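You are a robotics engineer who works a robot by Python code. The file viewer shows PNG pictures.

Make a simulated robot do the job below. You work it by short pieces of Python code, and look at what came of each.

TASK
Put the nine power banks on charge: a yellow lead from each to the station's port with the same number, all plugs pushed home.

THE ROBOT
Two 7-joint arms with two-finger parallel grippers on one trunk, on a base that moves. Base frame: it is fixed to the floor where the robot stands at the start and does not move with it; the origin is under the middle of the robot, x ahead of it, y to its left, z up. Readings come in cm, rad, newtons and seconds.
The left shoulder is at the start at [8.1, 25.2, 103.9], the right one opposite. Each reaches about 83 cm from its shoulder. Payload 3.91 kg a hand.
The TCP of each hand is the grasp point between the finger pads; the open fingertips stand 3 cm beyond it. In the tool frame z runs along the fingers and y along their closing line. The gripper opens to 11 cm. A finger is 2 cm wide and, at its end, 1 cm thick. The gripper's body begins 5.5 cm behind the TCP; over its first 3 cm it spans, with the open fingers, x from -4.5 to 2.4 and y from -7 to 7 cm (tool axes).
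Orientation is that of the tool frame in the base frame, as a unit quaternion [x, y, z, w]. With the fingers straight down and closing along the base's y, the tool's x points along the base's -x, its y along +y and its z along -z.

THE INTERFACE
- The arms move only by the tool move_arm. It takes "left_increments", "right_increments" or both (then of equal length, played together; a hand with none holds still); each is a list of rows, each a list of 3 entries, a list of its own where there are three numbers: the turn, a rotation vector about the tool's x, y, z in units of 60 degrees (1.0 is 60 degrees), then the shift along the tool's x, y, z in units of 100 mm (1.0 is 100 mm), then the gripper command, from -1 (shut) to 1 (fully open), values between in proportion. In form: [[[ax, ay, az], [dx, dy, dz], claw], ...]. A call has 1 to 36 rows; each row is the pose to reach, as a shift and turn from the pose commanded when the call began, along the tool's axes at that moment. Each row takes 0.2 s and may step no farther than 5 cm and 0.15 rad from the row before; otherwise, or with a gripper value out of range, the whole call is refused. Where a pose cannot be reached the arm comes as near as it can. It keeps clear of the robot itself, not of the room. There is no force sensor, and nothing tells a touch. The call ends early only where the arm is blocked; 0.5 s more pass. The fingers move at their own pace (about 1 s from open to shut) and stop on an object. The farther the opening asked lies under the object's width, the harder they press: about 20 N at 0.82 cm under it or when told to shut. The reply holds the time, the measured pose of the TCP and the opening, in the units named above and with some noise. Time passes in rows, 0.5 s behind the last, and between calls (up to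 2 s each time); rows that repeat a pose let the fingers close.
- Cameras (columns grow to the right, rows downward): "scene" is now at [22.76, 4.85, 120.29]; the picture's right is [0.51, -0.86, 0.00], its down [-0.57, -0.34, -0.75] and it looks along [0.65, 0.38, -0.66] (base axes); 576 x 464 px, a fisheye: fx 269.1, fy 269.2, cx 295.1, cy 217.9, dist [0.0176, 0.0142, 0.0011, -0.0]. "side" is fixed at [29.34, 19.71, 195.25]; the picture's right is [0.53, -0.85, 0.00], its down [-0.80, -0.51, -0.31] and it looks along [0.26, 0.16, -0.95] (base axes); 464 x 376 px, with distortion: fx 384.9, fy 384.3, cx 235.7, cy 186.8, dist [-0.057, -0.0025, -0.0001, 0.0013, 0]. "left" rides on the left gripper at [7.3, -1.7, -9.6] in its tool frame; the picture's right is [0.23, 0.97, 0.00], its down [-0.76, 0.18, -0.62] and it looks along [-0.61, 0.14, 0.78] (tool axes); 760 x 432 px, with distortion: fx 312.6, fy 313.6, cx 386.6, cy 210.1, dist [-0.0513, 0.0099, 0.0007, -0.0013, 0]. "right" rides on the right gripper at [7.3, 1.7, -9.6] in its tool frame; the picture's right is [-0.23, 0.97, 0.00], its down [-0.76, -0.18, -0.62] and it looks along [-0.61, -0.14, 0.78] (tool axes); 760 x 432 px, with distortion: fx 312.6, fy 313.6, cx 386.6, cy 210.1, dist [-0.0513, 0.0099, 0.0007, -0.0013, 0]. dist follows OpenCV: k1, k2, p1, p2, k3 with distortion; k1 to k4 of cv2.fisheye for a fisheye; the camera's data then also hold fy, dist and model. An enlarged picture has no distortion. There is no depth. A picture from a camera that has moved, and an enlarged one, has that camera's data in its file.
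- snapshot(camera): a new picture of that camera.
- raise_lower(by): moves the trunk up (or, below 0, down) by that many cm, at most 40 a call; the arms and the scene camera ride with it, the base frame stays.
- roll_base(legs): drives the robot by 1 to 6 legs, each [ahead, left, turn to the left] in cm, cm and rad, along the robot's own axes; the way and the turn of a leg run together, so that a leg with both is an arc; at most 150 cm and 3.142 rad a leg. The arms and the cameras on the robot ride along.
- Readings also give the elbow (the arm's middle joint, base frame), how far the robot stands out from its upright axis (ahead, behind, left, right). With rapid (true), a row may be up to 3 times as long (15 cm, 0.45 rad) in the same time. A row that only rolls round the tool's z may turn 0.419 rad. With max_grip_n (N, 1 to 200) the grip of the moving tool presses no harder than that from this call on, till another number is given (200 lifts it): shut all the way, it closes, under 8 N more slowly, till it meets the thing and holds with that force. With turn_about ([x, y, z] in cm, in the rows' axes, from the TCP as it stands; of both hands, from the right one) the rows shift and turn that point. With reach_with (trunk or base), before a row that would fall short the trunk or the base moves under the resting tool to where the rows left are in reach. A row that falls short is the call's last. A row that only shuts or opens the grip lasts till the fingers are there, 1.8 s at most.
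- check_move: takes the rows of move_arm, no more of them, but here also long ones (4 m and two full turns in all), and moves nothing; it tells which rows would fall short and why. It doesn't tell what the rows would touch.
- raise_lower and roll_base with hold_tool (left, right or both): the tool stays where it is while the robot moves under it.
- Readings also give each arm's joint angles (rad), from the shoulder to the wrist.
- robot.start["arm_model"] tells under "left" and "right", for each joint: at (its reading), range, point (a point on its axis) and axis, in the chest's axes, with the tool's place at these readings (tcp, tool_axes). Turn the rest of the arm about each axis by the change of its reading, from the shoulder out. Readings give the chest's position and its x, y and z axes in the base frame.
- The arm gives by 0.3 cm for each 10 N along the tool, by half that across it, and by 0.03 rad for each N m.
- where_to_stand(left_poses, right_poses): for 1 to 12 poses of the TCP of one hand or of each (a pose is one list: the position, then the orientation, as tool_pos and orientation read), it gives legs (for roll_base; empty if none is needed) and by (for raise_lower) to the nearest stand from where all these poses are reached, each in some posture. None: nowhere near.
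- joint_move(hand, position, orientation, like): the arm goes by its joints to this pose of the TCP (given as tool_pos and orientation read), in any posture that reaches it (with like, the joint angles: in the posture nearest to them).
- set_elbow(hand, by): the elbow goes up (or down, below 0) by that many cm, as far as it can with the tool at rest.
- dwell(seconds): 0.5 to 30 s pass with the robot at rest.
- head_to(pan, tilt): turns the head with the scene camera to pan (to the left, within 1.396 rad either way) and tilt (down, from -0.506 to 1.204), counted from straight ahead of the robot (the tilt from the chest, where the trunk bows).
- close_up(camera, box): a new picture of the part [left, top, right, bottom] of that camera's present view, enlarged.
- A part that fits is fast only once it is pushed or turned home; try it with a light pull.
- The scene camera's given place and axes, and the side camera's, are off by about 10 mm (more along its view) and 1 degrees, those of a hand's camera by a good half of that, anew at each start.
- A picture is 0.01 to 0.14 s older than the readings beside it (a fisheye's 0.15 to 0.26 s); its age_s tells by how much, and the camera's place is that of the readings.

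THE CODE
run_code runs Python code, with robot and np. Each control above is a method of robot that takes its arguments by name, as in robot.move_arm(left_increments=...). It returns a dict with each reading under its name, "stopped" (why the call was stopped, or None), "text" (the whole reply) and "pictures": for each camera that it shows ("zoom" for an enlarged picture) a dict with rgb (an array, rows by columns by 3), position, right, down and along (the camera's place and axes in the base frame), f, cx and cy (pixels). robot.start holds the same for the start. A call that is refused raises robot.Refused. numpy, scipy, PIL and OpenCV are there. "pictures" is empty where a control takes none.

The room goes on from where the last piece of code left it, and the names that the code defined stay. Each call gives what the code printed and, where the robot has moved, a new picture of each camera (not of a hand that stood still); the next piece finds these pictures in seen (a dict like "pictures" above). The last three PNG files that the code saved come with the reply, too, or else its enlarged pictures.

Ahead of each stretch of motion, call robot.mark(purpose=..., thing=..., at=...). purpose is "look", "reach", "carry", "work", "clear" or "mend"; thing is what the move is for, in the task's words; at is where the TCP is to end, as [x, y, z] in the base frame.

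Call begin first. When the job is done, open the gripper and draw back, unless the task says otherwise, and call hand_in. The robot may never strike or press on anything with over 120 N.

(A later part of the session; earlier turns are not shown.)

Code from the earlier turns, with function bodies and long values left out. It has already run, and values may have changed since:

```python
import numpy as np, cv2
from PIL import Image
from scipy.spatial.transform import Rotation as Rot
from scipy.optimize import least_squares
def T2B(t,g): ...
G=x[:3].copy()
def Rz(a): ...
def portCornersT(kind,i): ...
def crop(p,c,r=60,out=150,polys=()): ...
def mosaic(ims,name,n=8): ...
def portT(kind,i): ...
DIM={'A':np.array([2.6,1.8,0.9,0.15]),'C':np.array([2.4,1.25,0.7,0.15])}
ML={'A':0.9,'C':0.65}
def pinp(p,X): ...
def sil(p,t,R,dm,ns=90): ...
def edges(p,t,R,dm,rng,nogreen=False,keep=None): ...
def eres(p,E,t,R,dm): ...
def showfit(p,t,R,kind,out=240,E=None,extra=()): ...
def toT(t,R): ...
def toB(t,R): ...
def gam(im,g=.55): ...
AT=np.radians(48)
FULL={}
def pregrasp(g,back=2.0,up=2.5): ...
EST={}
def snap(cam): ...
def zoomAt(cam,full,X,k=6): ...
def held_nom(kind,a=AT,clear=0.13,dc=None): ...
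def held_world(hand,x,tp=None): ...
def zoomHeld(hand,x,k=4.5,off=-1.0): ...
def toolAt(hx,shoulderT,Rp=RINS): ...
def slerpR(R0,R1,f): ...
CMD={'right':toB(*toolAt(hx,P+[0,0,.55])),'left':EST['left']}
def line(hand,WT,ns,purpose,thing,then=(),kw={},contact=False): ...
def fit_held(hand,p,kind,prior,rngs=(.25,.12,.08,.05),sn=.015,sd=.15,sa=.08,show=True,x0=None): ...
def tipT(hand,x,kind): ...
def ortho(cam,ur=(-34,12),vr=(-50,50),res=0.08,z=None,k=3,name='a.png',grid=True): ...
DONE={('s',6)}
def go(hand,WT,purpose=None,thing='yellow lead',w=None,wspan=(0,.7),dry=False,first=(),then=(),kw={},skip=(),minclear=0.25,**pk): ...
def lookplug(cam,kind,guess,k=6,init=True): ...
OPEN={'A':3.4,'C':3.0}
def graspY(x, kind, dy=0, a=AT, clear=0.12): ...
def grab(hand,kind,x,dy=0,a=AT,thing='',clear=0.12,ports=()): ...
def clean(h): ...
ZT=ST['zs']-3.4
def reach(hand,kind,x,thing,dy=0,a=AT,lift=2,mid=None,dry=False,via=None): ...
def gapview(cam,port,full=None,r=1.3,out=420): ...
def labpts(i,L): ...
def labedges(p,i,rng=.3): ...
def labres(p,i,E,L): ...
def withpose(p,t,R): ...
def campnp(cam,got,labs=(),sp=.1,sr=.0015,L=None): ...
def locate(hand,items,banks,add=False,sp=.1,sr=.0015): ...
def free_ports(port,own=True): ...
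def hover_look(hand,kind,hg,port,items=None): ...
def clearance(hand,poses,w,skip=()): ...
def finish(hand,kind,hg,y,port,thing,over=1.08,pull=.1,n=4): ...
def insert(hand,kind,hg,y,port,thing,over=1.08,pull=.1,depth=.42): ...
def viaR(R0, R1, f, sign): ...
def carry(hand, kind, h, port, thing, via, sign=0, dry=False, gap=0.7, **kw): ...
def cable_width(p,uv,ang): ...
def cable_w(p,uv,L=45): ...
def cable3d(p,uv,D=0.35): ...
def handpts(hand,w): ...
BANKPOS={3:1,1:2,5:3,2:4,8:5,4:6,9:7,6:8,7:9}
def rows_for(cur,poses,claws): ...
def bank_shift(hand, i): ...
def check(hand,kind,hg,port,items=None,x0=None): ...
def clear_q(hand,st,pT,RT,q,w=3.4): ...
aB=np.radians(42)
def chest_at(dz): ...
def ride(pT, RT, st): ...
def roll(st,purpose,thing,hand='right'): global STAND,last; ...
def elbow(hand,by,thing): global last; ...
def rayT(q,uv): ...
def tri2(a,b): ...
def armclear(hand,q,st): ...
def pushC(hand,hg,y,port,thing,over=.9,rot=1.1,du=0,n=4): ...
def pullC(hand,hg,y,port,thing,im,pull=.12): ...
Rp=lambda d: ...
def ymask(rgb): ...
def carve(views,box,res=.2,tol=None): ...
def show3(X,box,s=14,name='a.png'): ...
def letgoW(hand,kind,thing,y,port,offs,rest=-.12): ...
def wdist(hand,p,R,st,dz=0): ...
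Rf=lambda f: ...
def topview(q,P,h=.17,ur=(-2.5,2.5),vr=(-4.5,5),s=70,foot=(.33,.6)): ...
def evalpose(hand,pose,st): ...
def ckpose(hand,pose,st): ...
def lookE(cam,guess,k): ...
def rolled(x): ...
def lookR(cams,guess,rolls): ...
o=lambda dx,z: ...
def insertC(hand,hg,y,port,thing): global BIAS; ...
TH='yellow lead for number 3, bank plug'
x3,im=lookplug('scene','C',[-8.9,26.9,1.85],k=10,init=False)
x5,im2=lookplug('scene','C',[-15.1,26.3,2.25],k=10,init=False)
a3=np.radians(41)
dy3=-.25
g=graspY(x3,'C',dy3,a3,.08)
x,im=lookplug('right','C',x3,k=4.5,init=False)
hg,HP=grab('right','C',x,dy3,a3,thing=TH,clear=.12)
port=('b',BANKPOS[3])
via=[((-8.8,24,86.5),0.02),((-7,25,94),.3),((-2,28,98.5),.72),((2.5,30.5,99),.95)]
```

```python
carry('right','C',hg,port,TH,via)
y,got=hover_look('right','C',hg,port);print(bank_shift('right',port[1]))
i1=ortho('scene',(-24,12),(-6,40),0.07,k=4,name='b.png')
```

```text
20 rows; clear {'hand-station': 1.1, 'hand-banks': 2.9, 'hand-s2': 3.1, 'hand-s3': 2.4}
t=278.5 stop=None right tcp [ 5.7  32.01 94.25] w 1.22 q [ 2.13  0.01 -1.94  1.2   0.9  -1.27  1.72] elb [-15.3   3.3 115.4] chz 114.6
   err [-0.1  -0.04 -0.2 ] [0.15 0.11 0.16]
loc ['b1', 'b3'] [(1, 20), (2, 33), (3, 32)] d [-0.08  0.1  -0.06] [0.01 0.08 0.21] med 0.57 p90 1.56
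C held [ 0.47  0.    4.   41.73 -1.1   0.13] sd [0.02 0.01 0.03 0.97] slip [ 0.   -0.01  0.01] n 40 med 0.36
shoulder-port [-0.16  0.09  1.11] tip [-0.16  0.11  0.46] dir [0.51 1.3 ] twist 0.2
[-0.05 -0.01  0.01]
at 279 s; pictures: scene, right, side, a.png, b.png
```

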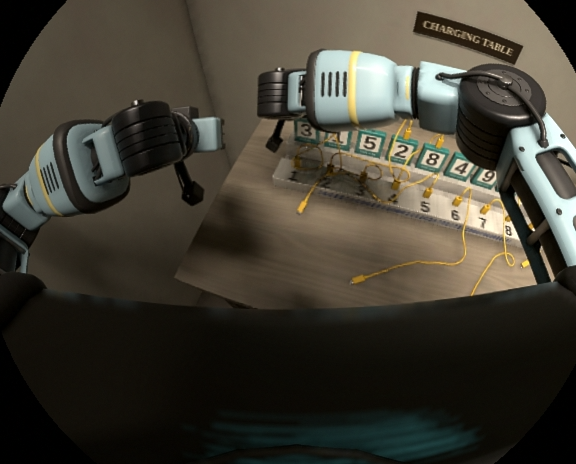

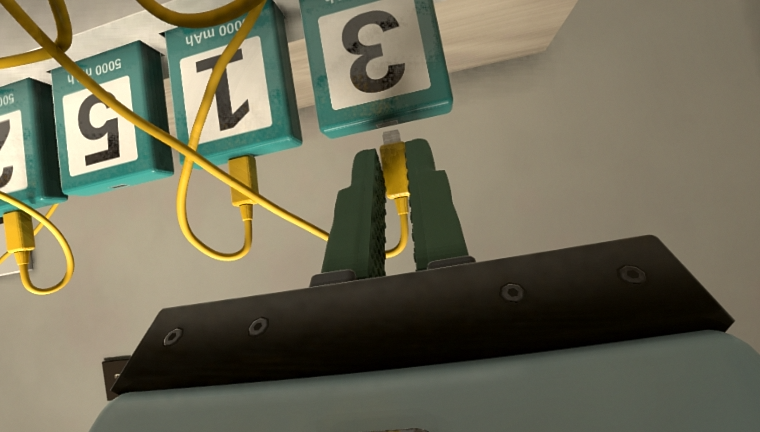

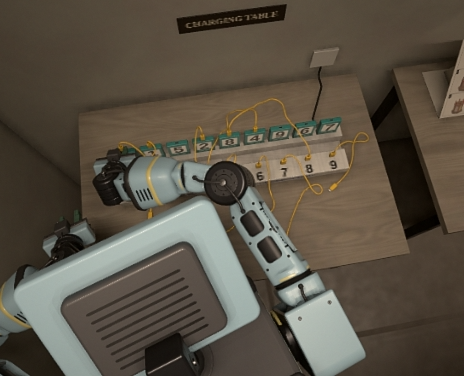

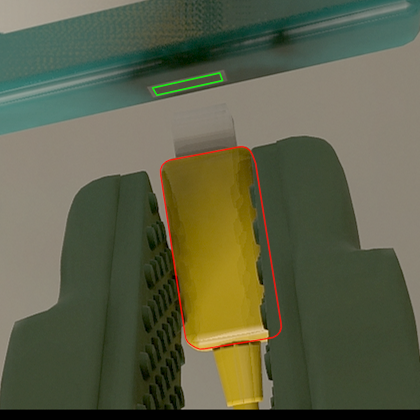

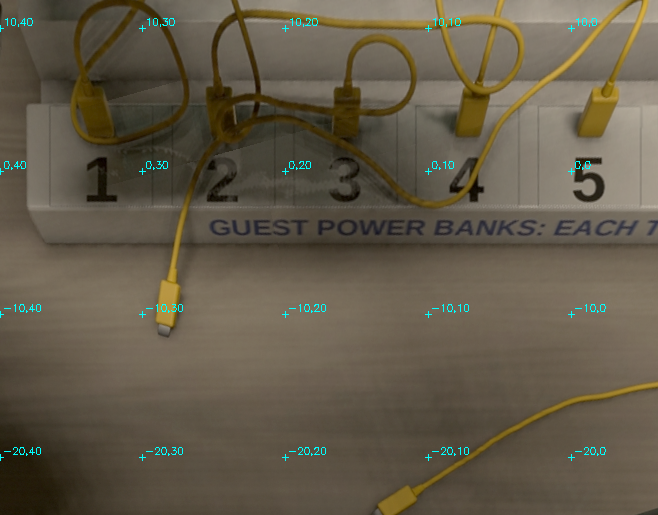

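```python
locate('right',[('b',1),('b',3)],[1,3]);print([bank_shift('right',i) for i in(1,2,3)])
p=zoomHeld('right',hg,off=-.9);y=fit_held('right',p,'C',hg,sa=.02);t,R=toT(*held_world('right',y));P=portT(*port);print(t-P,t+R[:,0]*ML['C']-P)
locate('right',[('b',1)],[1]);t,R=toT(*held_world('right',y));print(t-P,t+R[:,0]*ML['C']-P)
q=zoomAt('right',FULL['right'],T2B(P+[0,0,.5],G),7);mosaic([gam(crop(q,pinp(q,T2B(P+[0,0,.5],G))[0],210,420,[(sil(q,*held_world('right',y),DIM['C'],120)[2],(255,0,0)),(pinp(q,T2B(portCornersT(*port),G)),(0,255,0))]),.6)],'a.png')
```

```text
loc ['b1', 'b3'] [(1, 23), (3, 32)] d [ 0.02  0.01 -0.01] [ 0.02 -0.04 -0.07] med 0.19 p90 0.64
[array([-0.02, -0.01,  0.01]), array([ 0.06,  0.04, -0.  ]), array([ 0.08, -0.11, -0.03])]
C held [ 0.47  0.    4.   41.75 -1.11  0.12] sd [0.02 0.01 0.03 0.97] slip [ 0.   -0.01  0.01] n 40 med 0.4
[-0.14  0.1   1.11] [-0.13  0.11  0.46]
loc ['b1'] [(1, 21)] d [ 0.02 -0.01 -0.01] [ 0.04  0.04 -0.01] med 0.25 p90 0.65
[-0.12  0.09  1.1 ] [-0.11  0.11  0.45]
at 279 s; pictures: a.png
```

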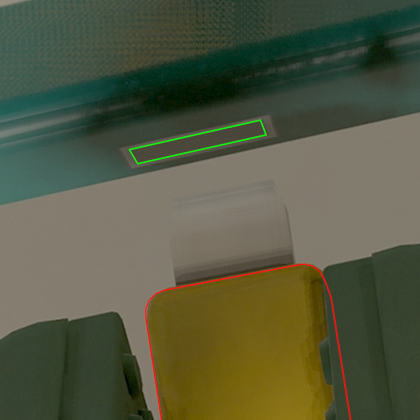

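```python
print(insertC('right',hg,y,port,TH))
```

```text
t=279.6 stop=None right tcp [ 5.96 31.94 93.69] w 1.22 q [ 2.11  0.01 -1.94  1.19  0.9  -1.26  1.73] elb [-15.6   3.5 115.2] chz 114.61
   err [ 0.08 -0.13  0.27] [ 0.07 -0.33 -0.31]
loc ['b3'] [(3, 32)] d [-0.08  0.09 -0.04] [ 0.12  0.02 -0.05] med 0.14 p90 0.41
bank shift [-0.1  -0.01  0.01]
C held [ 0.45 -0.    4.02 42.69 -0.92  0.22] sd [0.03 0.01 0.04 1.51] slip [ 0.   -0.01  0.01] n 41 med 0.41
shoulder-port [ 0.14 -0.02  0.55] tip [ 0.15 -0.01 -0.1 ] dir [1.33 1.08]
STOP at mouth
False
at 280 s; pictures: scene, right, side, a.png
```

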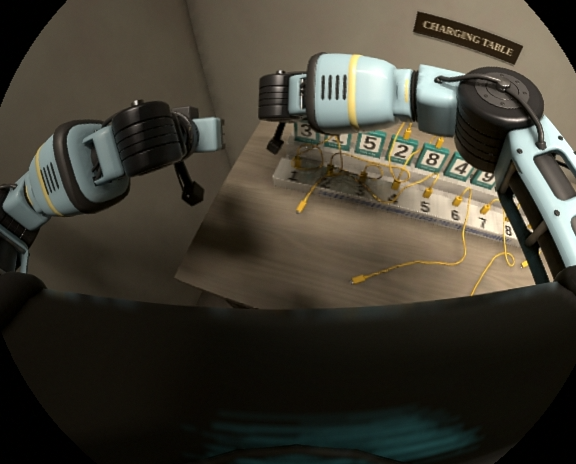

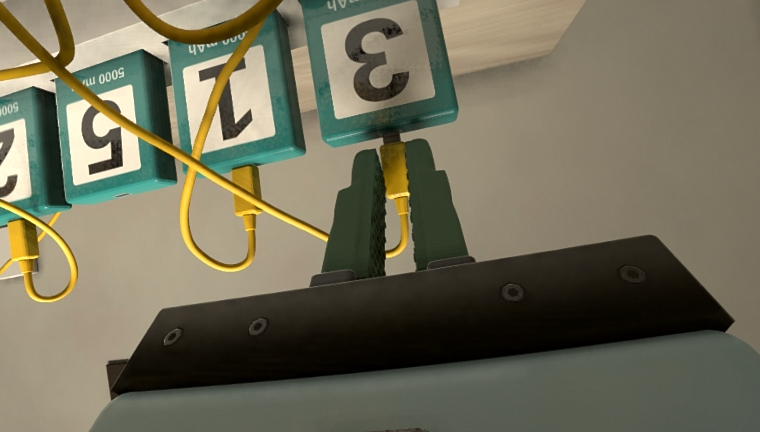

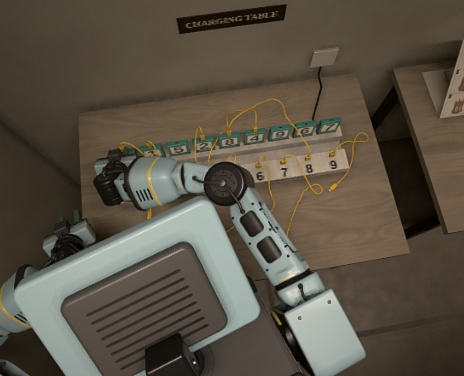

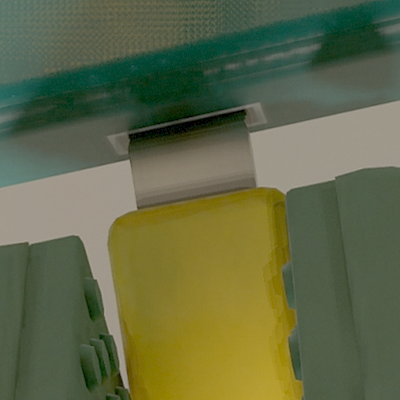

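```python
y4,d4,im4=pushC('right',hg,y,port,TH)
Image.open('a.png').save('b.png')
if d4[2]<.07: y3,d=pullC('right',hg,y,port,TH,im4,pull=.06)
```

```text
t=281.0 stop=None right tcp [ 5.93 32.07 93.13] w 1.21 q [ 2.1   0.   -1.94  1.17  0.89 -1.26  1.72] elb [-15.7   3.6 114.2] chz 114.57
   err [ 0.1  -0.15  0.91] [-0.22 -1.5  -0.49]
loc ['b3'] [(3, 32)] d [-0.09  0.17 -0.06] [ 0.04  0.04 -0.01] med 0.16 p90 0.32
bank shift [-0.08  0.01  0.  ]
C held [ 0.28 -0.05  4.15 48.88  0.4   0.64] sd [0.02 0.   0.03 1.12] slip [-0.02 -0.01 -0.01] n 41 med 0.63
shoulder-port [ 0.34 -0.06  0.  ] tip [ 0.43 -0.06 -0.64] dir [ 7.5  -0.62]
t=281.8 stop=None right tcp [ 5.89 32.07 93.34] w 1.21 q [ 2.1   0.01 -1.93  1.17  0.9  -1.27  1.71] elb [-15.5   3.4 114.6] chz 114.57
   err [ 0.09 -0.12  0.19] [-0.23  0.27 -0.51]
loc ['b3'] [(3, 31)] d [-0.03  0.12 -0.04] [0.07 0.01 0.  ] med 0.18 p90 0.36
bank shift [-0.08  0.01  0.23]
C held [ 0.29 -0.05  4.14 48.46  0.41  0.7 ] sd [0.02 0.   0.03 1.12] slip [-0.02 -0.   -0.01] n 41 med 0.61
shoulder-port [ 0.35 -0.07  0.  ] tip [ 0.42 -0.08 -0.64] dir [ 6.46 -0.63]
at 282 s; pictures: scene, right, side, b.png, a.png
```

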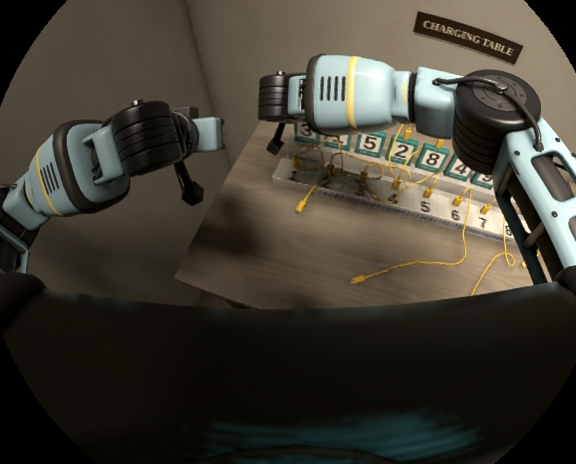

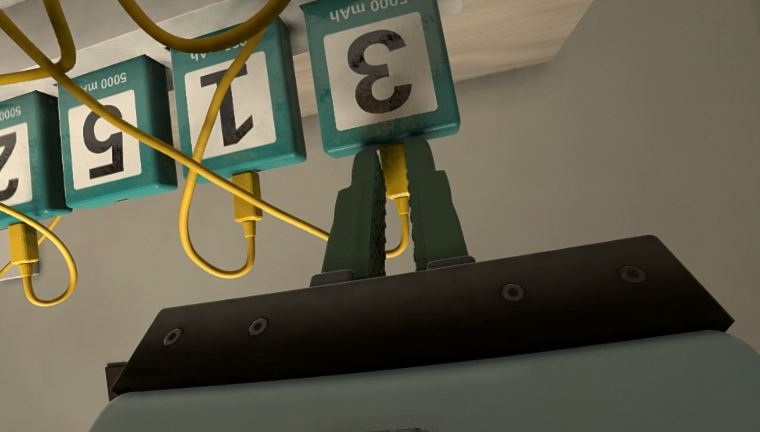

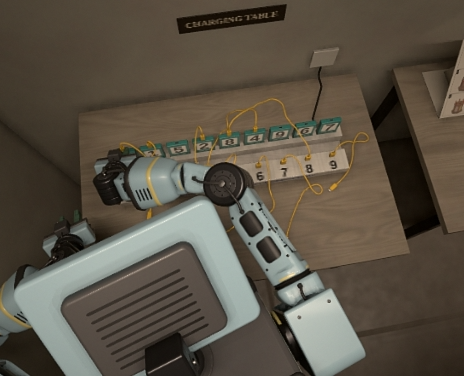

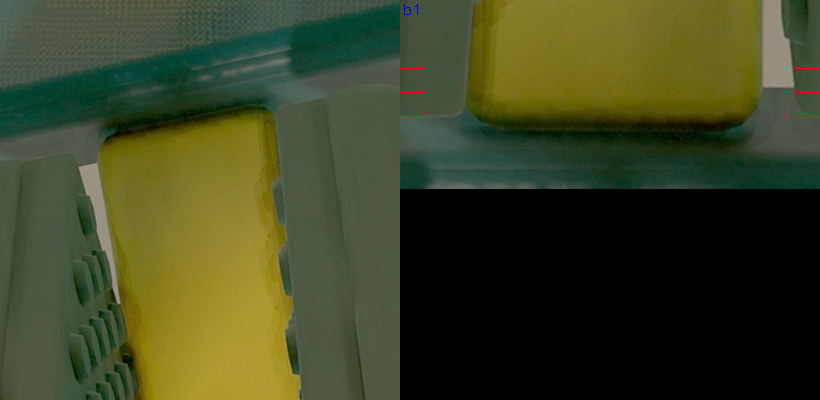

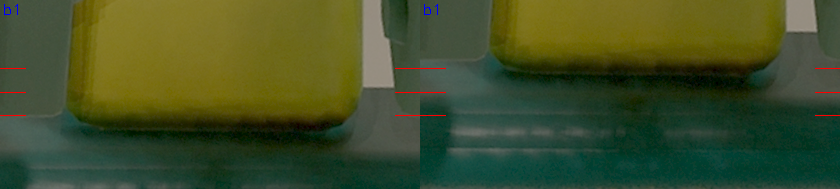

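```python
DONE.add(port);OPEN['C']=2.6
z=toolAt(clean(y),portT(*port))[1][:,2]
letgoW('right','C',TH,y,port,[tuple(-7*f*z+[0,0,f])+(0,) for f in(.12,.32,.55,.78,.93,1)],rest=-.35);OPEN['C']=3.0
locate('right',[('b',3)],[1,2,3]);print([bank_shift('right',i) for i in (1,2,3)])
mosaic([gapview('right',('b',i),r=.9) for i in(1,2,4)],'c.png')
fs=snap('scene');q=zoomAt('scene',fs,T2B([-4,24,ZT+3],G),6);Image.fromarray(gam(q['rgb'],.6)).save('a.png')
q=zoomAt('side',snap('side'),T2B([-4,24,ZT+3],G),6);Image.fromarray(gam(q['rgb'],.6)).save('b.png')
```

```text
t=283.9 stop=None right tcp [ 0.61 32.13 98.58] w 2.58 q [ 2.22  0.04 -1.89  1.41  0.95 -1.43  1.8 ] elb [-15.2   2.5 118.6] chz 114.46
   err [ 0.04 -0.    0.19] [-0.12 -0.28 -0.46]
loc ['b3'] [(1, 26), (2, 28), (3, 36)] d [-0.08  0.    0.05] [0.03 0.08 0.07] med 0.56 p90 0.94
[array([-0.09, -0.01,  0.02]), array([ 0.05,  0.03, -0.  ]), array([ 0.07, -0.09, -0.03])]
at 284 s; pictures: scene, right, side, c.png, a.png, b.png
```

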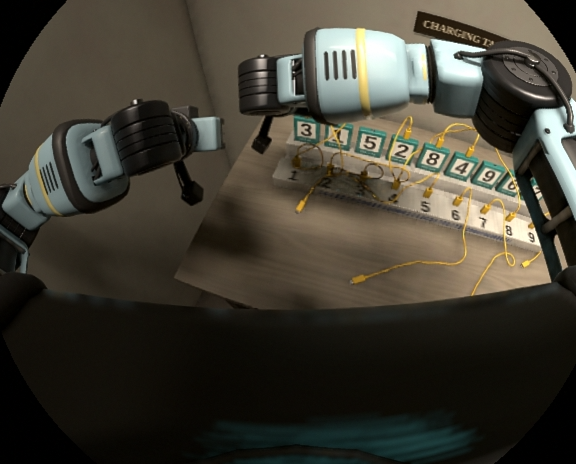

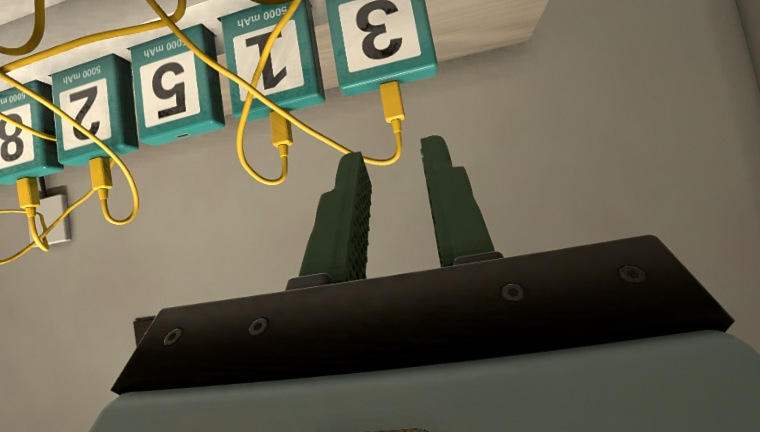

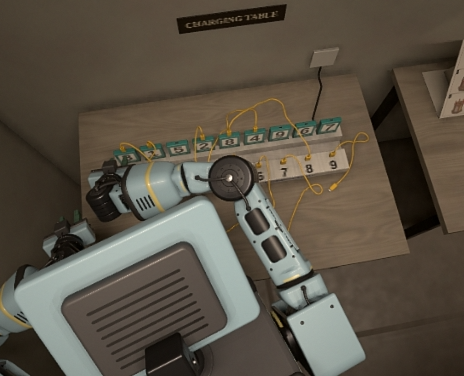

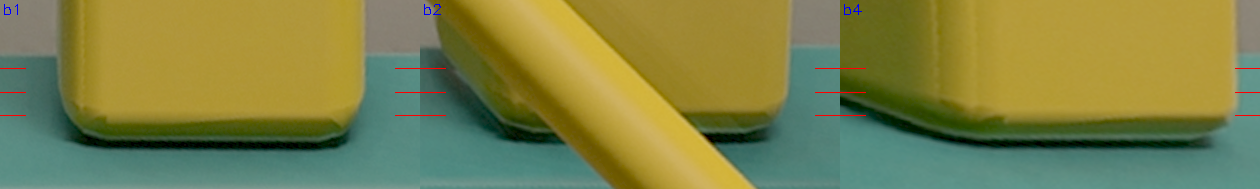

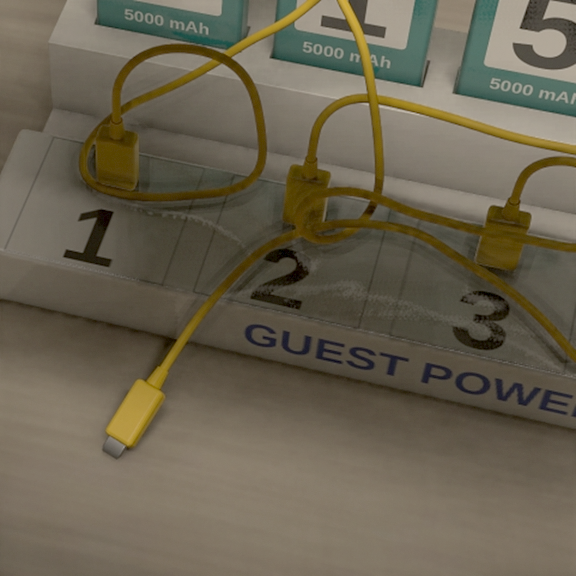

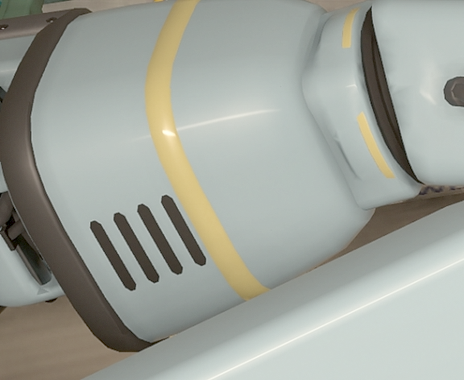

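```python
TH='yellow lead for number 5, bank plug'
def pose6(x):
    # shoulder u,v,z, yaw, nose-down pitch, roll
    return T2B(x[:3],G)[0],Rz(G[2]+x[3])@Rot.from_rotvec([0,x[4],0]).as_matrix()@Rot.from_rotvec([x[5],0,0]).as_matrix()
def fit6(ps,x0,rngs=(.3,.2,.12,.08,.05),touch=True,off=None):
    x=np.array(x0,float);dm=DIM['C']
    for rng in rngs:
        Es=[edges(p,*pose6(x),dm,rng,True) for p in ps]
        def f(x):
            t,R=pose6(x);lo=min(min((t+R@[.62,a*.3,-.08])[2] for a in(-1,1)),min((t+R@[-.04,a*.55,-.33])[2] for a in(-1,1)))
            return np.concatenate([eres(p,E,t,R,dm) for p,E in zip(ps,Es)]+[[(lo-ZT)/(.02 if touch else 5)]])
        so=least_squares(f,x,loss='cauchy' if rng<.2 else 'soft_l1',x_scale='jac');x=so.x
    sd=np.sqrt(np.diag(np.linalg.pinv(so.jac.T@so.jac)));print(np.round(x[:3],2),np.degrees(x[3:]).round(1),'sd',sd.round(2),len(so.fun),np.mean(np.minimum(np.abs(so.fun),3)).round(2));return x
ps=[zoomAt('scene',fs,T2B([-9.5,28.2,ZT+1],G),16)]
res=[fit6(ps,[-10.6,28.45,ZT+.5,3.05,pt,0]) for pt in(.2,.45,.7)]
mosaic([gam(showfit(ps[0],*pose6(x),'C',400),.6) for x in res],'a.png')
```

```text
[-10.71  28.82  78.32] [160.2  25.   -1.7] sd [0.04 0.01 0.04 0.02 0.05 0.06] 81 0.14
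[-10.76  28.81  78.39] [159.7  26.2  14.2] sd [0.03 0.01 0.03 0.02 0.04 0.06] 81 0.15
[-10.76  28.81  78.39] [159.7  26.2  14.2] sd [0.03 0.01 0.03 0.02 0.04 0.06] 81 0.15
at 284 s; pictures: a.png
```

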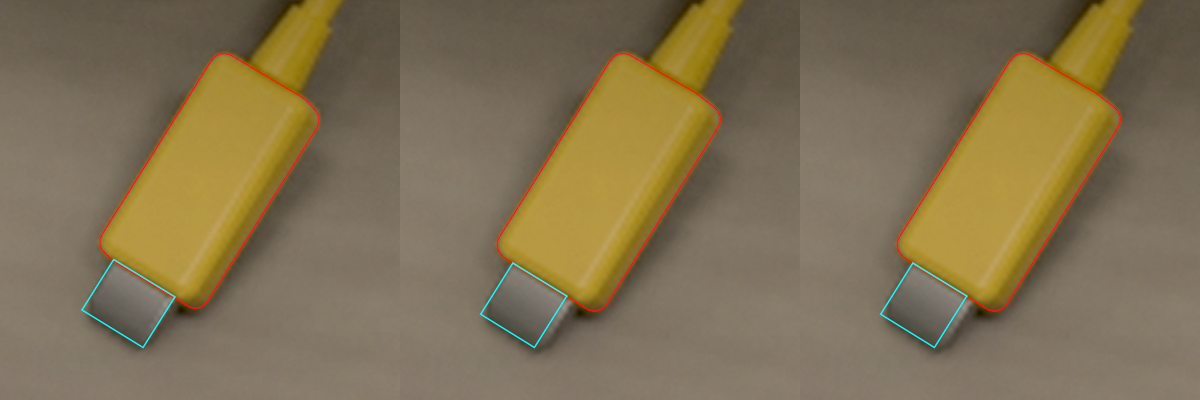

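```python
x6=res[0].copy()
def grasp6(x,a,clear=.1,roll=True):
    xx=x.copy()
    if not roll:xx[5]=0
    t,R=toT(*pose6(xx));return toolAt(held_nom('C',a,clear),t,R)
g=grasp6(x6,aB,roll=False);pg=(g[0]-4*g[1][:,2]+[0,0,.5],g[1]);cur=toT(*CMD['right']);print(g[0],g[1][:,2],pg[0])
H=handpts('right',3);X=H[:,:3]@g[1].T+g[0];print(X[(H[:,0]==-4.5)&(H[:,2]==-5.5)])
W=[(np.array([-5,30,96]),slerpR(cur[1],pg[1],.45)),(pg[0]+[-.3,0,3.5],slerpR(cur[1],pg[1],.95)),pg]
go('right',W+[g],'reach',TH,w=3.0,dry=True)
```

```text
[-9.23 28.29 81.94] [-0.27  0.1  -0.96] [-8.13 27.89 86.26]
[[-4.51 23.93 85.89]
 [-4.09 25.11 85.89]
 [-3.67 26.28 85.89]
 [-3.24 27.46 85.89]
 [-2.82 28.64 85.89]]
13 rows; clear {'hand-table': 2.0, 'hand-station': 2.5, 'hand-s2': 3.5, 'hand-s1': 3.3}
every row is in reach
[ 0.1 31.9 98.2] True [ 2.21  0.05 -1.86  1.42  0.99 -1.43  1.79] elb [-15.   2. 118.] wr [-13.  32. 111.]
[-4.7 30.  95.8] True [ 2.13  0.13 -1.69  1.41  1.34 -1.48  1.76] elb [-14.  -0. 116.] wr [-11.  30. 114.]
[-7.8 28.3 90.5] True [ 1.96  0.2  -1.57  1.29  1.64 -1.49  1.68] elb [-14.  -3. 111.] wr [ -5.  27. 109.]
[-9.2 28.3 81.9] True [ 1.79  0.17 -1.59  1.16  1.67 -1.4   1.6 ] elb [-15.  -2. 105.] wr [ -4.  26. 100.]
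at 284 s; pictures: scene, side
```

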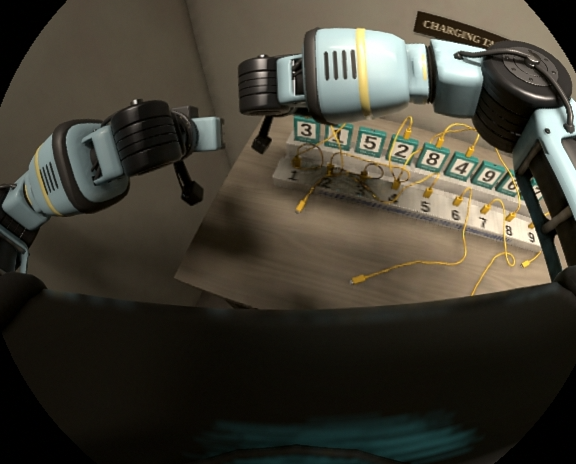

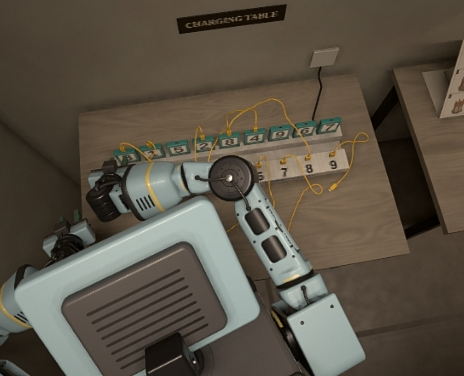

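```python
go('right',W,'reach',TH,w=3.0)
t,R=pose6(x6);ph=zoomAt('right',snap('right'),t+R@[-1.1,0,0],4.5)
xa=fit6([ph],x6,(.4,.3,.2,.12,.08,.05));xb=fit6([ph],np.r_[xa[:5],.25]);xc=fit6([ph],np.r_[xa[:5],-.25])
mosaic([gam(showfit(ph,*pose6(x),'C',400),.6) for x in (xa,xb,xc)],'a.png')
```

```text
12 rows; clear {'hand-station': 3.7}
t=286.8 stop=None right tcp [-8.15 27.73 86.36] w 2.98 q [ 1.86  0.2  -1.56  1.19  1.71 -1.46  1.62] elb [-14.3  -2.5 108.2] chz 114.55
   err [-0.03 -0.16  0.15] [ 0.02 -0.32 -0.35]
[-10.76  28.82  78.26] [158.9  21.   -0.6] sd [0.02 0.01 0.04 0.01 0.06 0.01] 82 0.3
[-10.78  28.82  78.34] [158.8  17.3   7.7] sd [0.01 0.01 0.02 0.   0.04 0.01] 82 0.53
[-10.76  28.83  78.27] [158.9  21.   -0.6] sd [0.02 0.01 0.03 0.01 0.06 0.01] 82 0.3
at 287 s; pictures: scene, right, side, a.png
```

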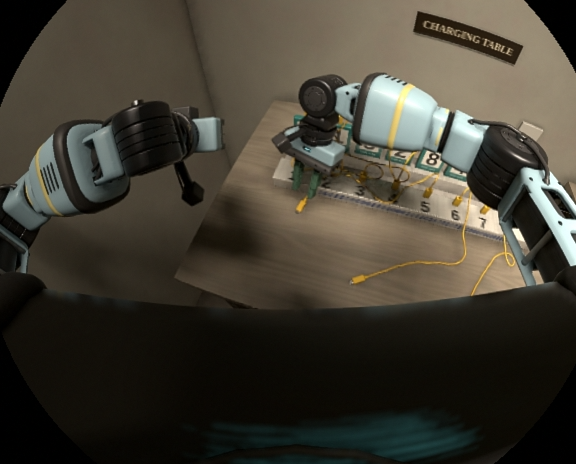

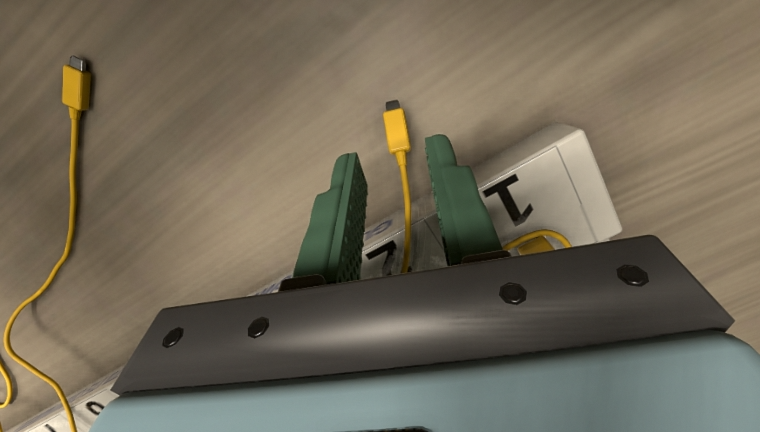

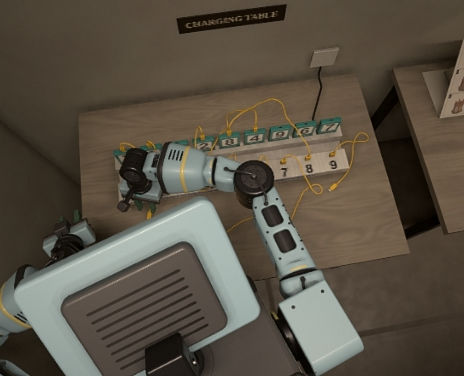

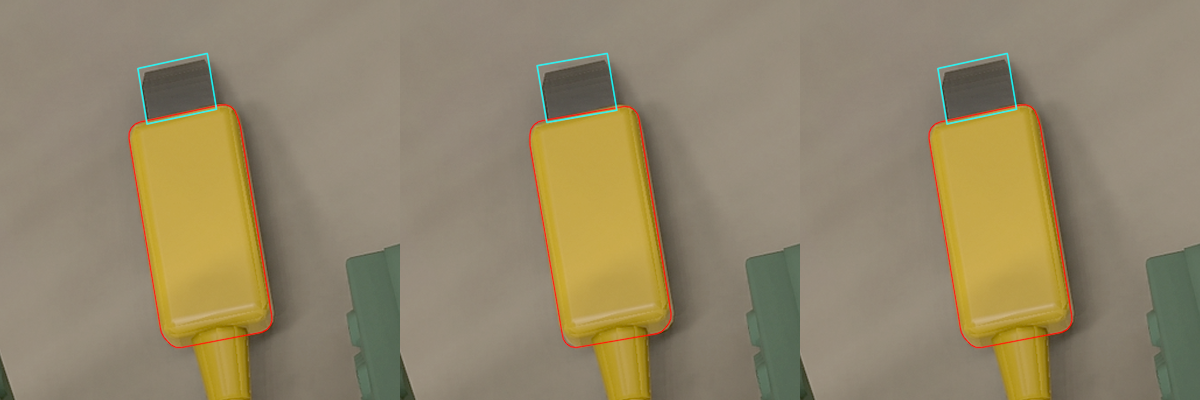

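```python
t,R=pose6(xa);psc=zoomAt('scene',snap('scene'),t+R@[-1.1,0,0],16)
def fit6b(ph,psc,x0,touch=True):
    x=np.r_[x0,0,0,0,0];dm=DIM['C']
    def Ps(x,k):
        t,R=pose6(x[:6]);return (t+(x[6]*psc['right']+x[7]*psc['down'] if k else 0),R)
    for rng in(.15,.1,.08,.05,.05):
        Es=[edges(p,*Ps(x,k),dm,rng,True) for k,p in enumerate((ph,psc))]
        def f(x):
            t,R=pose6(x[:6]);lo=min(min((t+R@[.62,a*.3,-.08])[2] for a in(-1,1)),min((t+R@[-.04,a*.55,-.33])[2] for a in(-1,1)))
            return np.concatenate([eres(p,E,*Ps(x,k),dm)/s for k,(p,E,s) in enumerate(zip((ph,psc),Es,(.6,.3)))]+[[(lo-ZT)/(.1 if touch else 5)],x[6:]/.1])
        so=least_squares(f,x,loss='cauchy',x_scale='jac');x=so.x
    sd=np.sqrt(np.diag(np.linalg.pinv(so.jac.T@so.jac)));print(np.round(x[:3],2),np.degrees(x[3:6]).round(1),x[6:8],'sd',sd[:3].round(2),np.degrees(sd[3:6]).round(1));return x[:6]
for k in('right','down'):psc[k]=np.array(psc[k])
xj=fit6b(ph,psc,xa);xj2=fit6b(ph,psc,x6);xj3=fit6b(ph,psc,np.r_[xa[:4],.5,0],False)
mosaic([gam(showfit(p,*pose6(xj),'C',400),.6) for p in (ph,psc)],'a.png')
```

```text
[-10.72  28.81  78.18] [159.4  26.9  -0.2] [-0.01 -0.08] sd [0.   0.   0.04] [0.1 0.3 0.4]
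[-10.72  28.81  78.18] [159.4  26.9  -0.2] [-0.01 -0.08] sd [0.   0.   0.04] [0.1 0.3 0.4]
[-10.72  28.8   78.17] [159.4  26.9  -0.3] [-0.01 -0.09] sd [0.   0.   0.04] [0.1 0.3 0.4]
at 287 s; pictures: a.png
```

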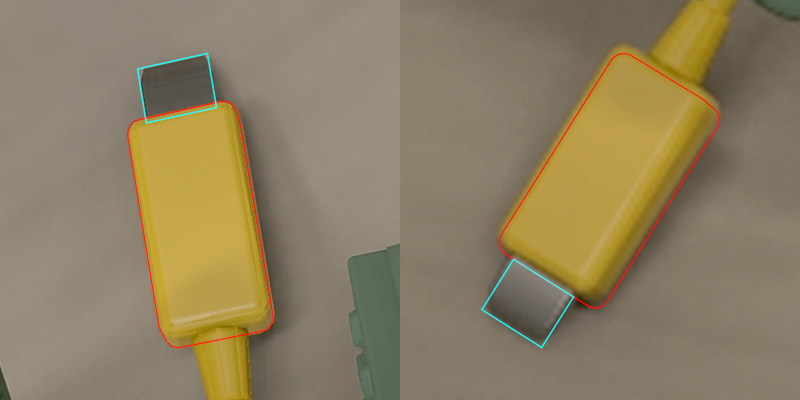

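```python
g=grasp6(xj,aB,.08,roll=False);CMD['right']=(CMD['right'][0]*.5+EST['right'][0]*.5,CMD['right'][1])
go('right',[g],'reach',TH,vs=1.6,then=(0,),skip=('table',))
hn=held_nom('C',aB,.08);p=zoomHeld('right',hn);hg=fit_held('right',p,'C',hn,rngs=(.45,.3,.15,.08,.05),sn=.3,sd=.3,sa=.012)
t,R=toT(*held_world('right',hg));print(t,np.degrees(np.arcsin(-R[2,0])),hn)
psc=zoomAt('scene',snap('scene'),T2B(t+R@[-1.1,0,0],G),12)
mosaic([gam(showfit(q,*held_world('right',hg),'C',400),.7) for q in(p,psc)],'a.png')
port=('b',BANKPOS[5])
via=[((-9.3,27.5,86.5),0.04),((-7.5,22,94),.4),((-2.5,15.5,98),.8),((2.5,14.8,98.6),.97)]
carry('right','C',hg,port,TH,via,dry=True)
```

```text
7 rows; clear {'hand-station': 2.6, 'hand-s2': 3.8, 'hand-s1': 3.5}
t=288.7 stop=None right tcp [-9.35 28.39 81.92] w 1.21 q [ 1.79  0.17 -1.59  1.18  1.64 -1.4   1.64] elb [-14.9  -1.9 105.5] chz 114.55
   err [0.06 0.13 0.12] [-0.1   0.27 -0.08]
C held [ 0.36 -0.02  4.02 42.23 -0.65  0.28] sd [0.02 0.01 0.03 0.64] slip [-0.01  0.04 -0.15] n 41 med 0.3
[-10.63  28.86  78.14] 26.974738315504723 [0.47 0.   3.91 0.73 0.   0.  ]
13 rows; clear {'hand-station': 3.1, 'hand-banks': 2.9}
every row is in reach
[-9.3 28.  83.2] True [ 1.82  0.2  -1.59  1.23  1.63 -1.4   1.67] elb [-14.  -3. 106.] wr [ -5.  26. 102.]
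[-7.2 22.  93.6] True [ 2.07  0.39 -1.66  1.68  1.41 -1.49  1.83] elb [-13.  -9. 114.] wr [-11.  22. 112.]
[-0.2 15.5 98.1] True [ 2.21  0.56 -1.81  1.9   0.97 -1.47  1.77] elb [-14. -15. 118.] wr [-12.  16. 113.]
[ 5.8 16.1 94.4] True [ 2.13  0.51 -1.89  1.73  0.75 -1.33  1.74] elb [-13. -13. 116.] wr [ -8.  16. 107.]
at 289 s; pictures: scene, right, side, a.png
```

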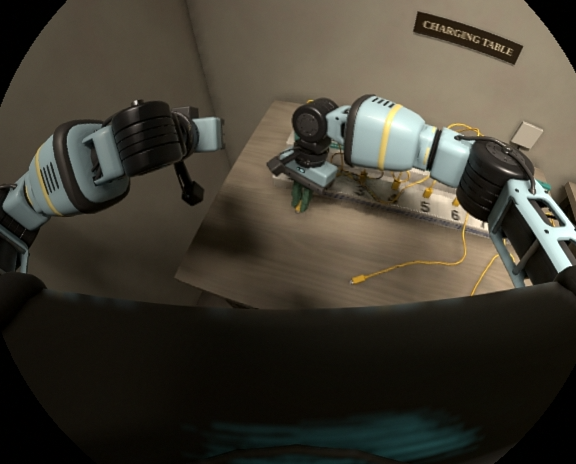

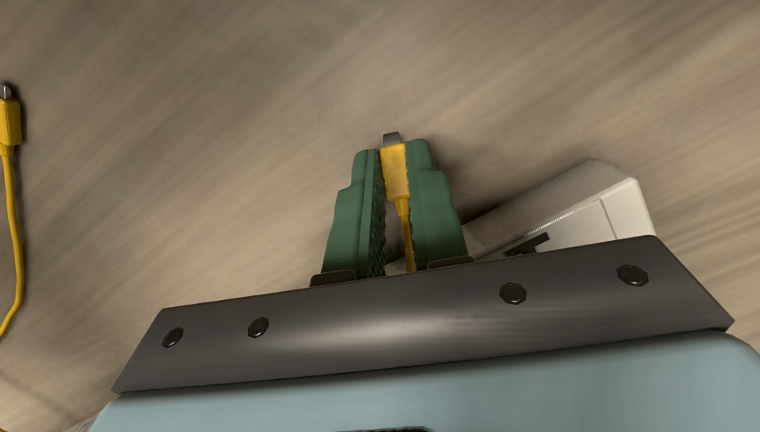

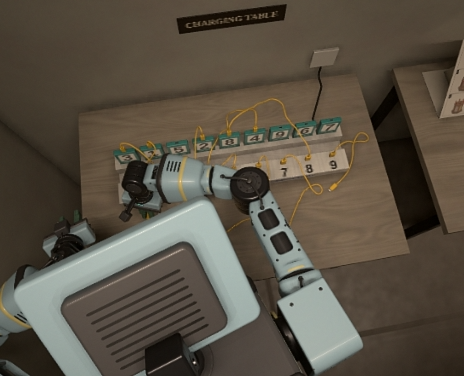

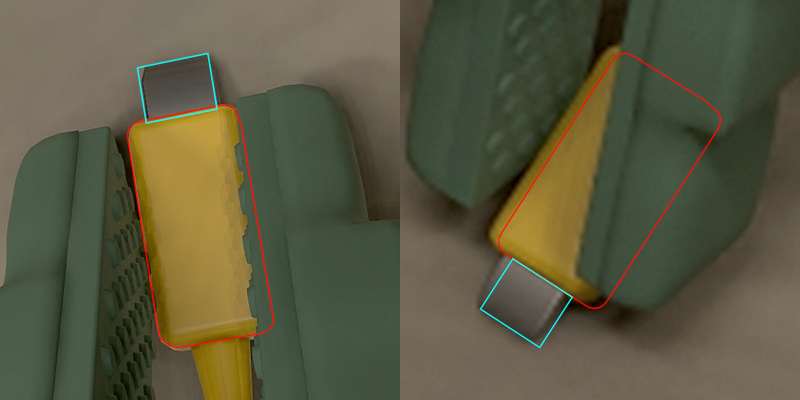

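```python
cur=toT(*CMD['right']);hov=toolAt(clean(hg),portT(*port)+[0,0,1.35]);Rf=lambda f:slerpR(cur[1],hov[1],f)
go('right',[(np.array([-9.3,27.3,86.5]),Rf(.04)),(np.array([-7.5,21,93.5]),Rf(.45)),(np.array([-2.5,14.5,97]),Rf(.85))],'carry',TH,skip=('table',))
q=zoomAt('scene',snap('scene'),T2B([0,16,87],G),4);Image.fromarray(gam(q['rgb'],.6)).save('a.png')
```

```text
11 rows; clear {'hand-station': 3.1}
t=291.3 stop=None right tcp [-2.46 14.69 97.19] w 1.21 q [ 2.23  0.58 -1.83  1.98  0.99 -1.5   1.84] elb [-14.2 -15.4 118. ] chz 114.34
   err [0.05 0.12 0.17] [-0.22  0.06 -0.31]
at 291 s; pictures: scene, right, side, a.png
```

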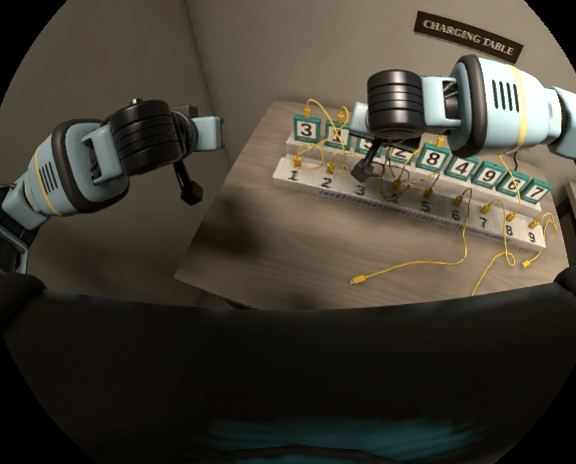

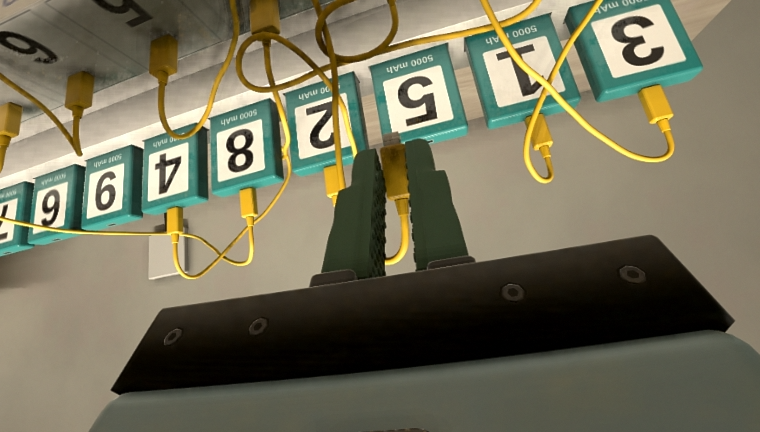

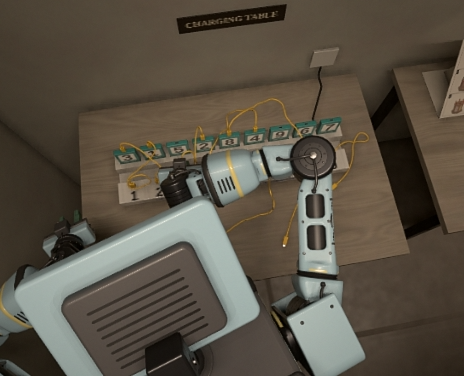

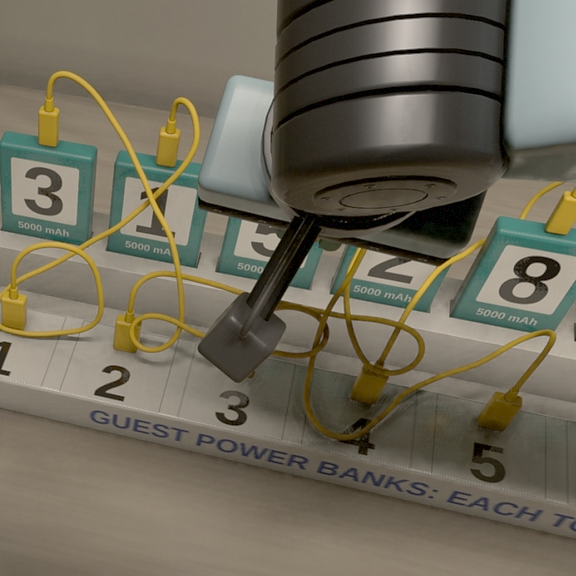

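```python
go('right',[(np.array([2.3,15,97.8]),Rf(.97)),(hov[0]+[-.3,0,2.2],Rf(.995)),(hov[0]+[0,0,1],hov[1]),hov],'carry',TH,ease=(1.5,3.5))
y,got=hover_look('right','C',hg,port);print([bank_shift('right',i) for i in(2,3,4)])
```

```text
6 rows; clear {'hand-banks': 2.9}
t=293.0 stop=None right tcp [ 5.64 16.14 94.57] w 1.21 q [ 2.17  0.51 -1.91  1.74  0.77 -1.33  1.74] elb [-13.3 -13.1 116.1] chz 114.25
   err [-0.07  0.02  0.2 ] [-0.2   0.14  0.01]
loc ['b3'] [(1, 7), (2, 17), (3, 20), (4, 32), (5, 33)] d [ 0.04  0.07 -0.05] [-0.05 -0.04 -0.11] med 0.37 p90 1.08
C held [ 0.36 -0.02  4.01 42.59 -0.7   0.04] sd [0.02 0.   0.02 0.94] slip [-0.01 -0.    0.01] n 40 med 0.23
shoulder-port [-0.02  0.08  1.48] tip [-0.02  0.08  0.83] dir [0.24 0.47] twist -0.1
[array([ 0.14,  0.07, -0.03]), array([ 0.08, -0.03, -0.03]), array([ 0.01,  0.  , -0.02])]
at 293 s; pictures: scene, right, side, a.png
```

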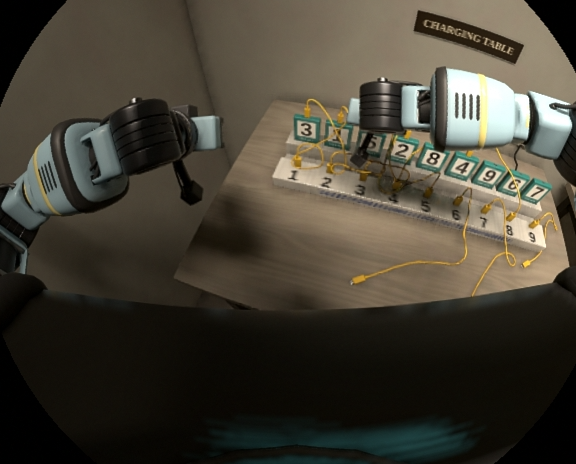

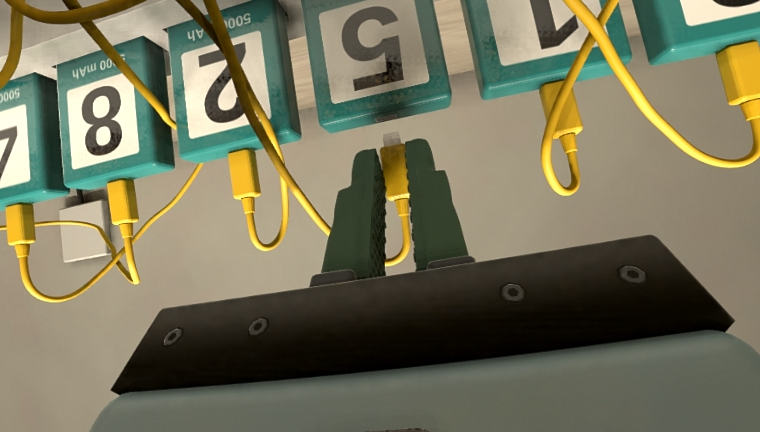

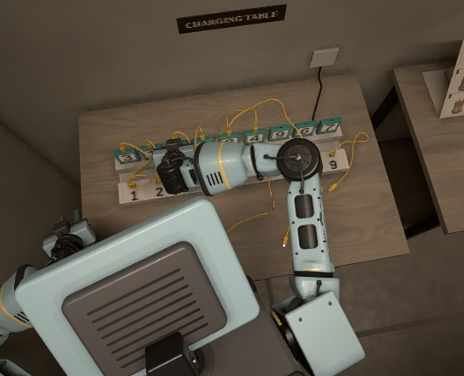

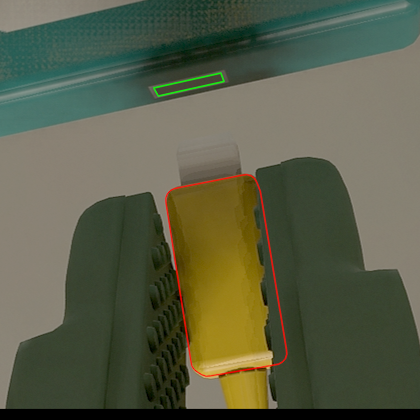

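```python
locate('right',[('b',3)],[3]);print(tipT('right',y,'C')-portT(*port))
print(insertC('right',hg,y,port,TH))
```

```text
loc ['b3'] [(3, 21)] d [-0.03  0.    0.02] [ 0.05  0.05 -0.01] med 0.19 p90 0.57
[-0.05  0.09  0.84]
t=294.0 stop=None right tcp [ 5.86 16.25 93.64] w 1.21 q [ 2.15  0.5  -1.92  1.72  0.75 -1.32  1.75] elb [-13.3 -12.6 115.5] chz 114.26
   err [0.1  0.05 0.21] [-0.21 -0.43 -0.05]
loc [] [(1, 9), (2, 19), (3, 29), (4, 31), (5, 32)] d [0.04 0.03 0.03] [ 0.   -0.   -0.06] med 0.41 p90 0.94
bank shift [ 0.04 -0.02 -0.01]
C held [ 0.35 -0.02  4.03 43.14 -0.68  0.09] sd [0.03 0.01 0.04 1.53] slip [-0.   -0.    0.01] n 40 med 0.38
shoulder-port [0.13 0.11 0.59] tip [ 0.15  0.12 -0.06] dir [0.97 0.47]
STOP at mouth
False
at 294 s; pictures: scene, right, side, a.png
```

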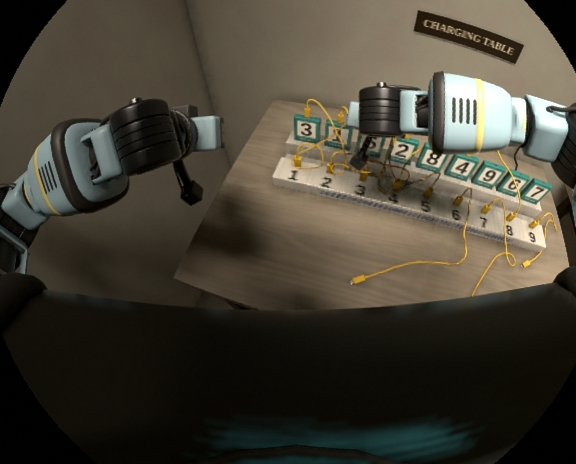

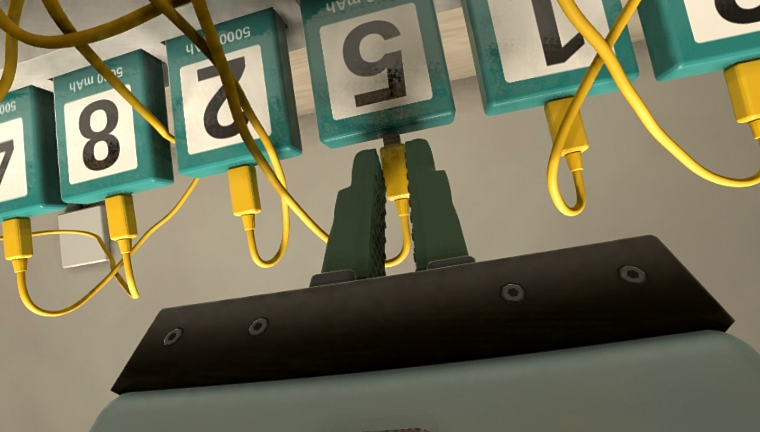

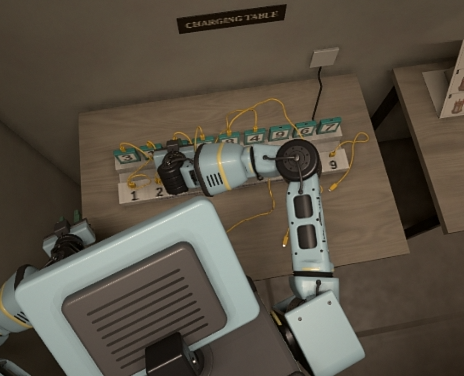

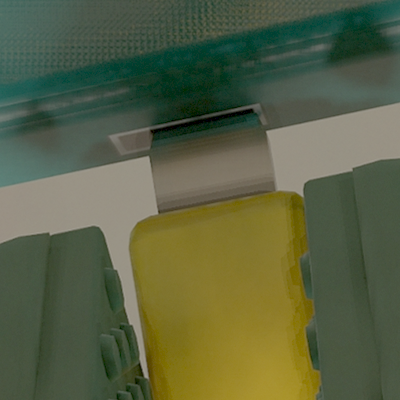

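```python
P=portT(*port);h=clean(y);B2=np.array([-.05,-.09,0])
line('right',[toolAt(h,P+B2+[0,0,.68]),toolAt(h,P+B2+[0,0,.3])],[1,2],'work',TH,contact=True)
y2,d=check('right','C',hg,port)
```

```text
t=295.0 stop=None right tcp [ 5.92 16.12 93.54] w 1.21 q [ 2.14  0.51 -1.91  1.73  0.74 -1.32  1.75] elb [-13.1 -12.8 115.2] chz 114.26
   err [0.1  0.09 0.21] [ 0.01 -0.56  0.1 ]
loc [] [(1, 9), (2, 20), (3, 30), (4, 30), (5, 31)] d [-0.05  0.04 -0.02] [ 0.02 -0.11 -0.19] med 0.68 p90 1.49
bank shift [-0.09 -0.03 -0.01]
C held [ 0.35 -0.02  4.03 43.12 -0.68  0.1 ] sd [0.03 0.01 0.04 1.53] slip [-0.   -0.    0.01] n 40 med 0.41
shoulder-port [0.14 0.06 0.52] tip [ 0.15  0.07 -0.13] dir [1.16 0.64]
at 295 s; pictures: scene, side, a.png
```

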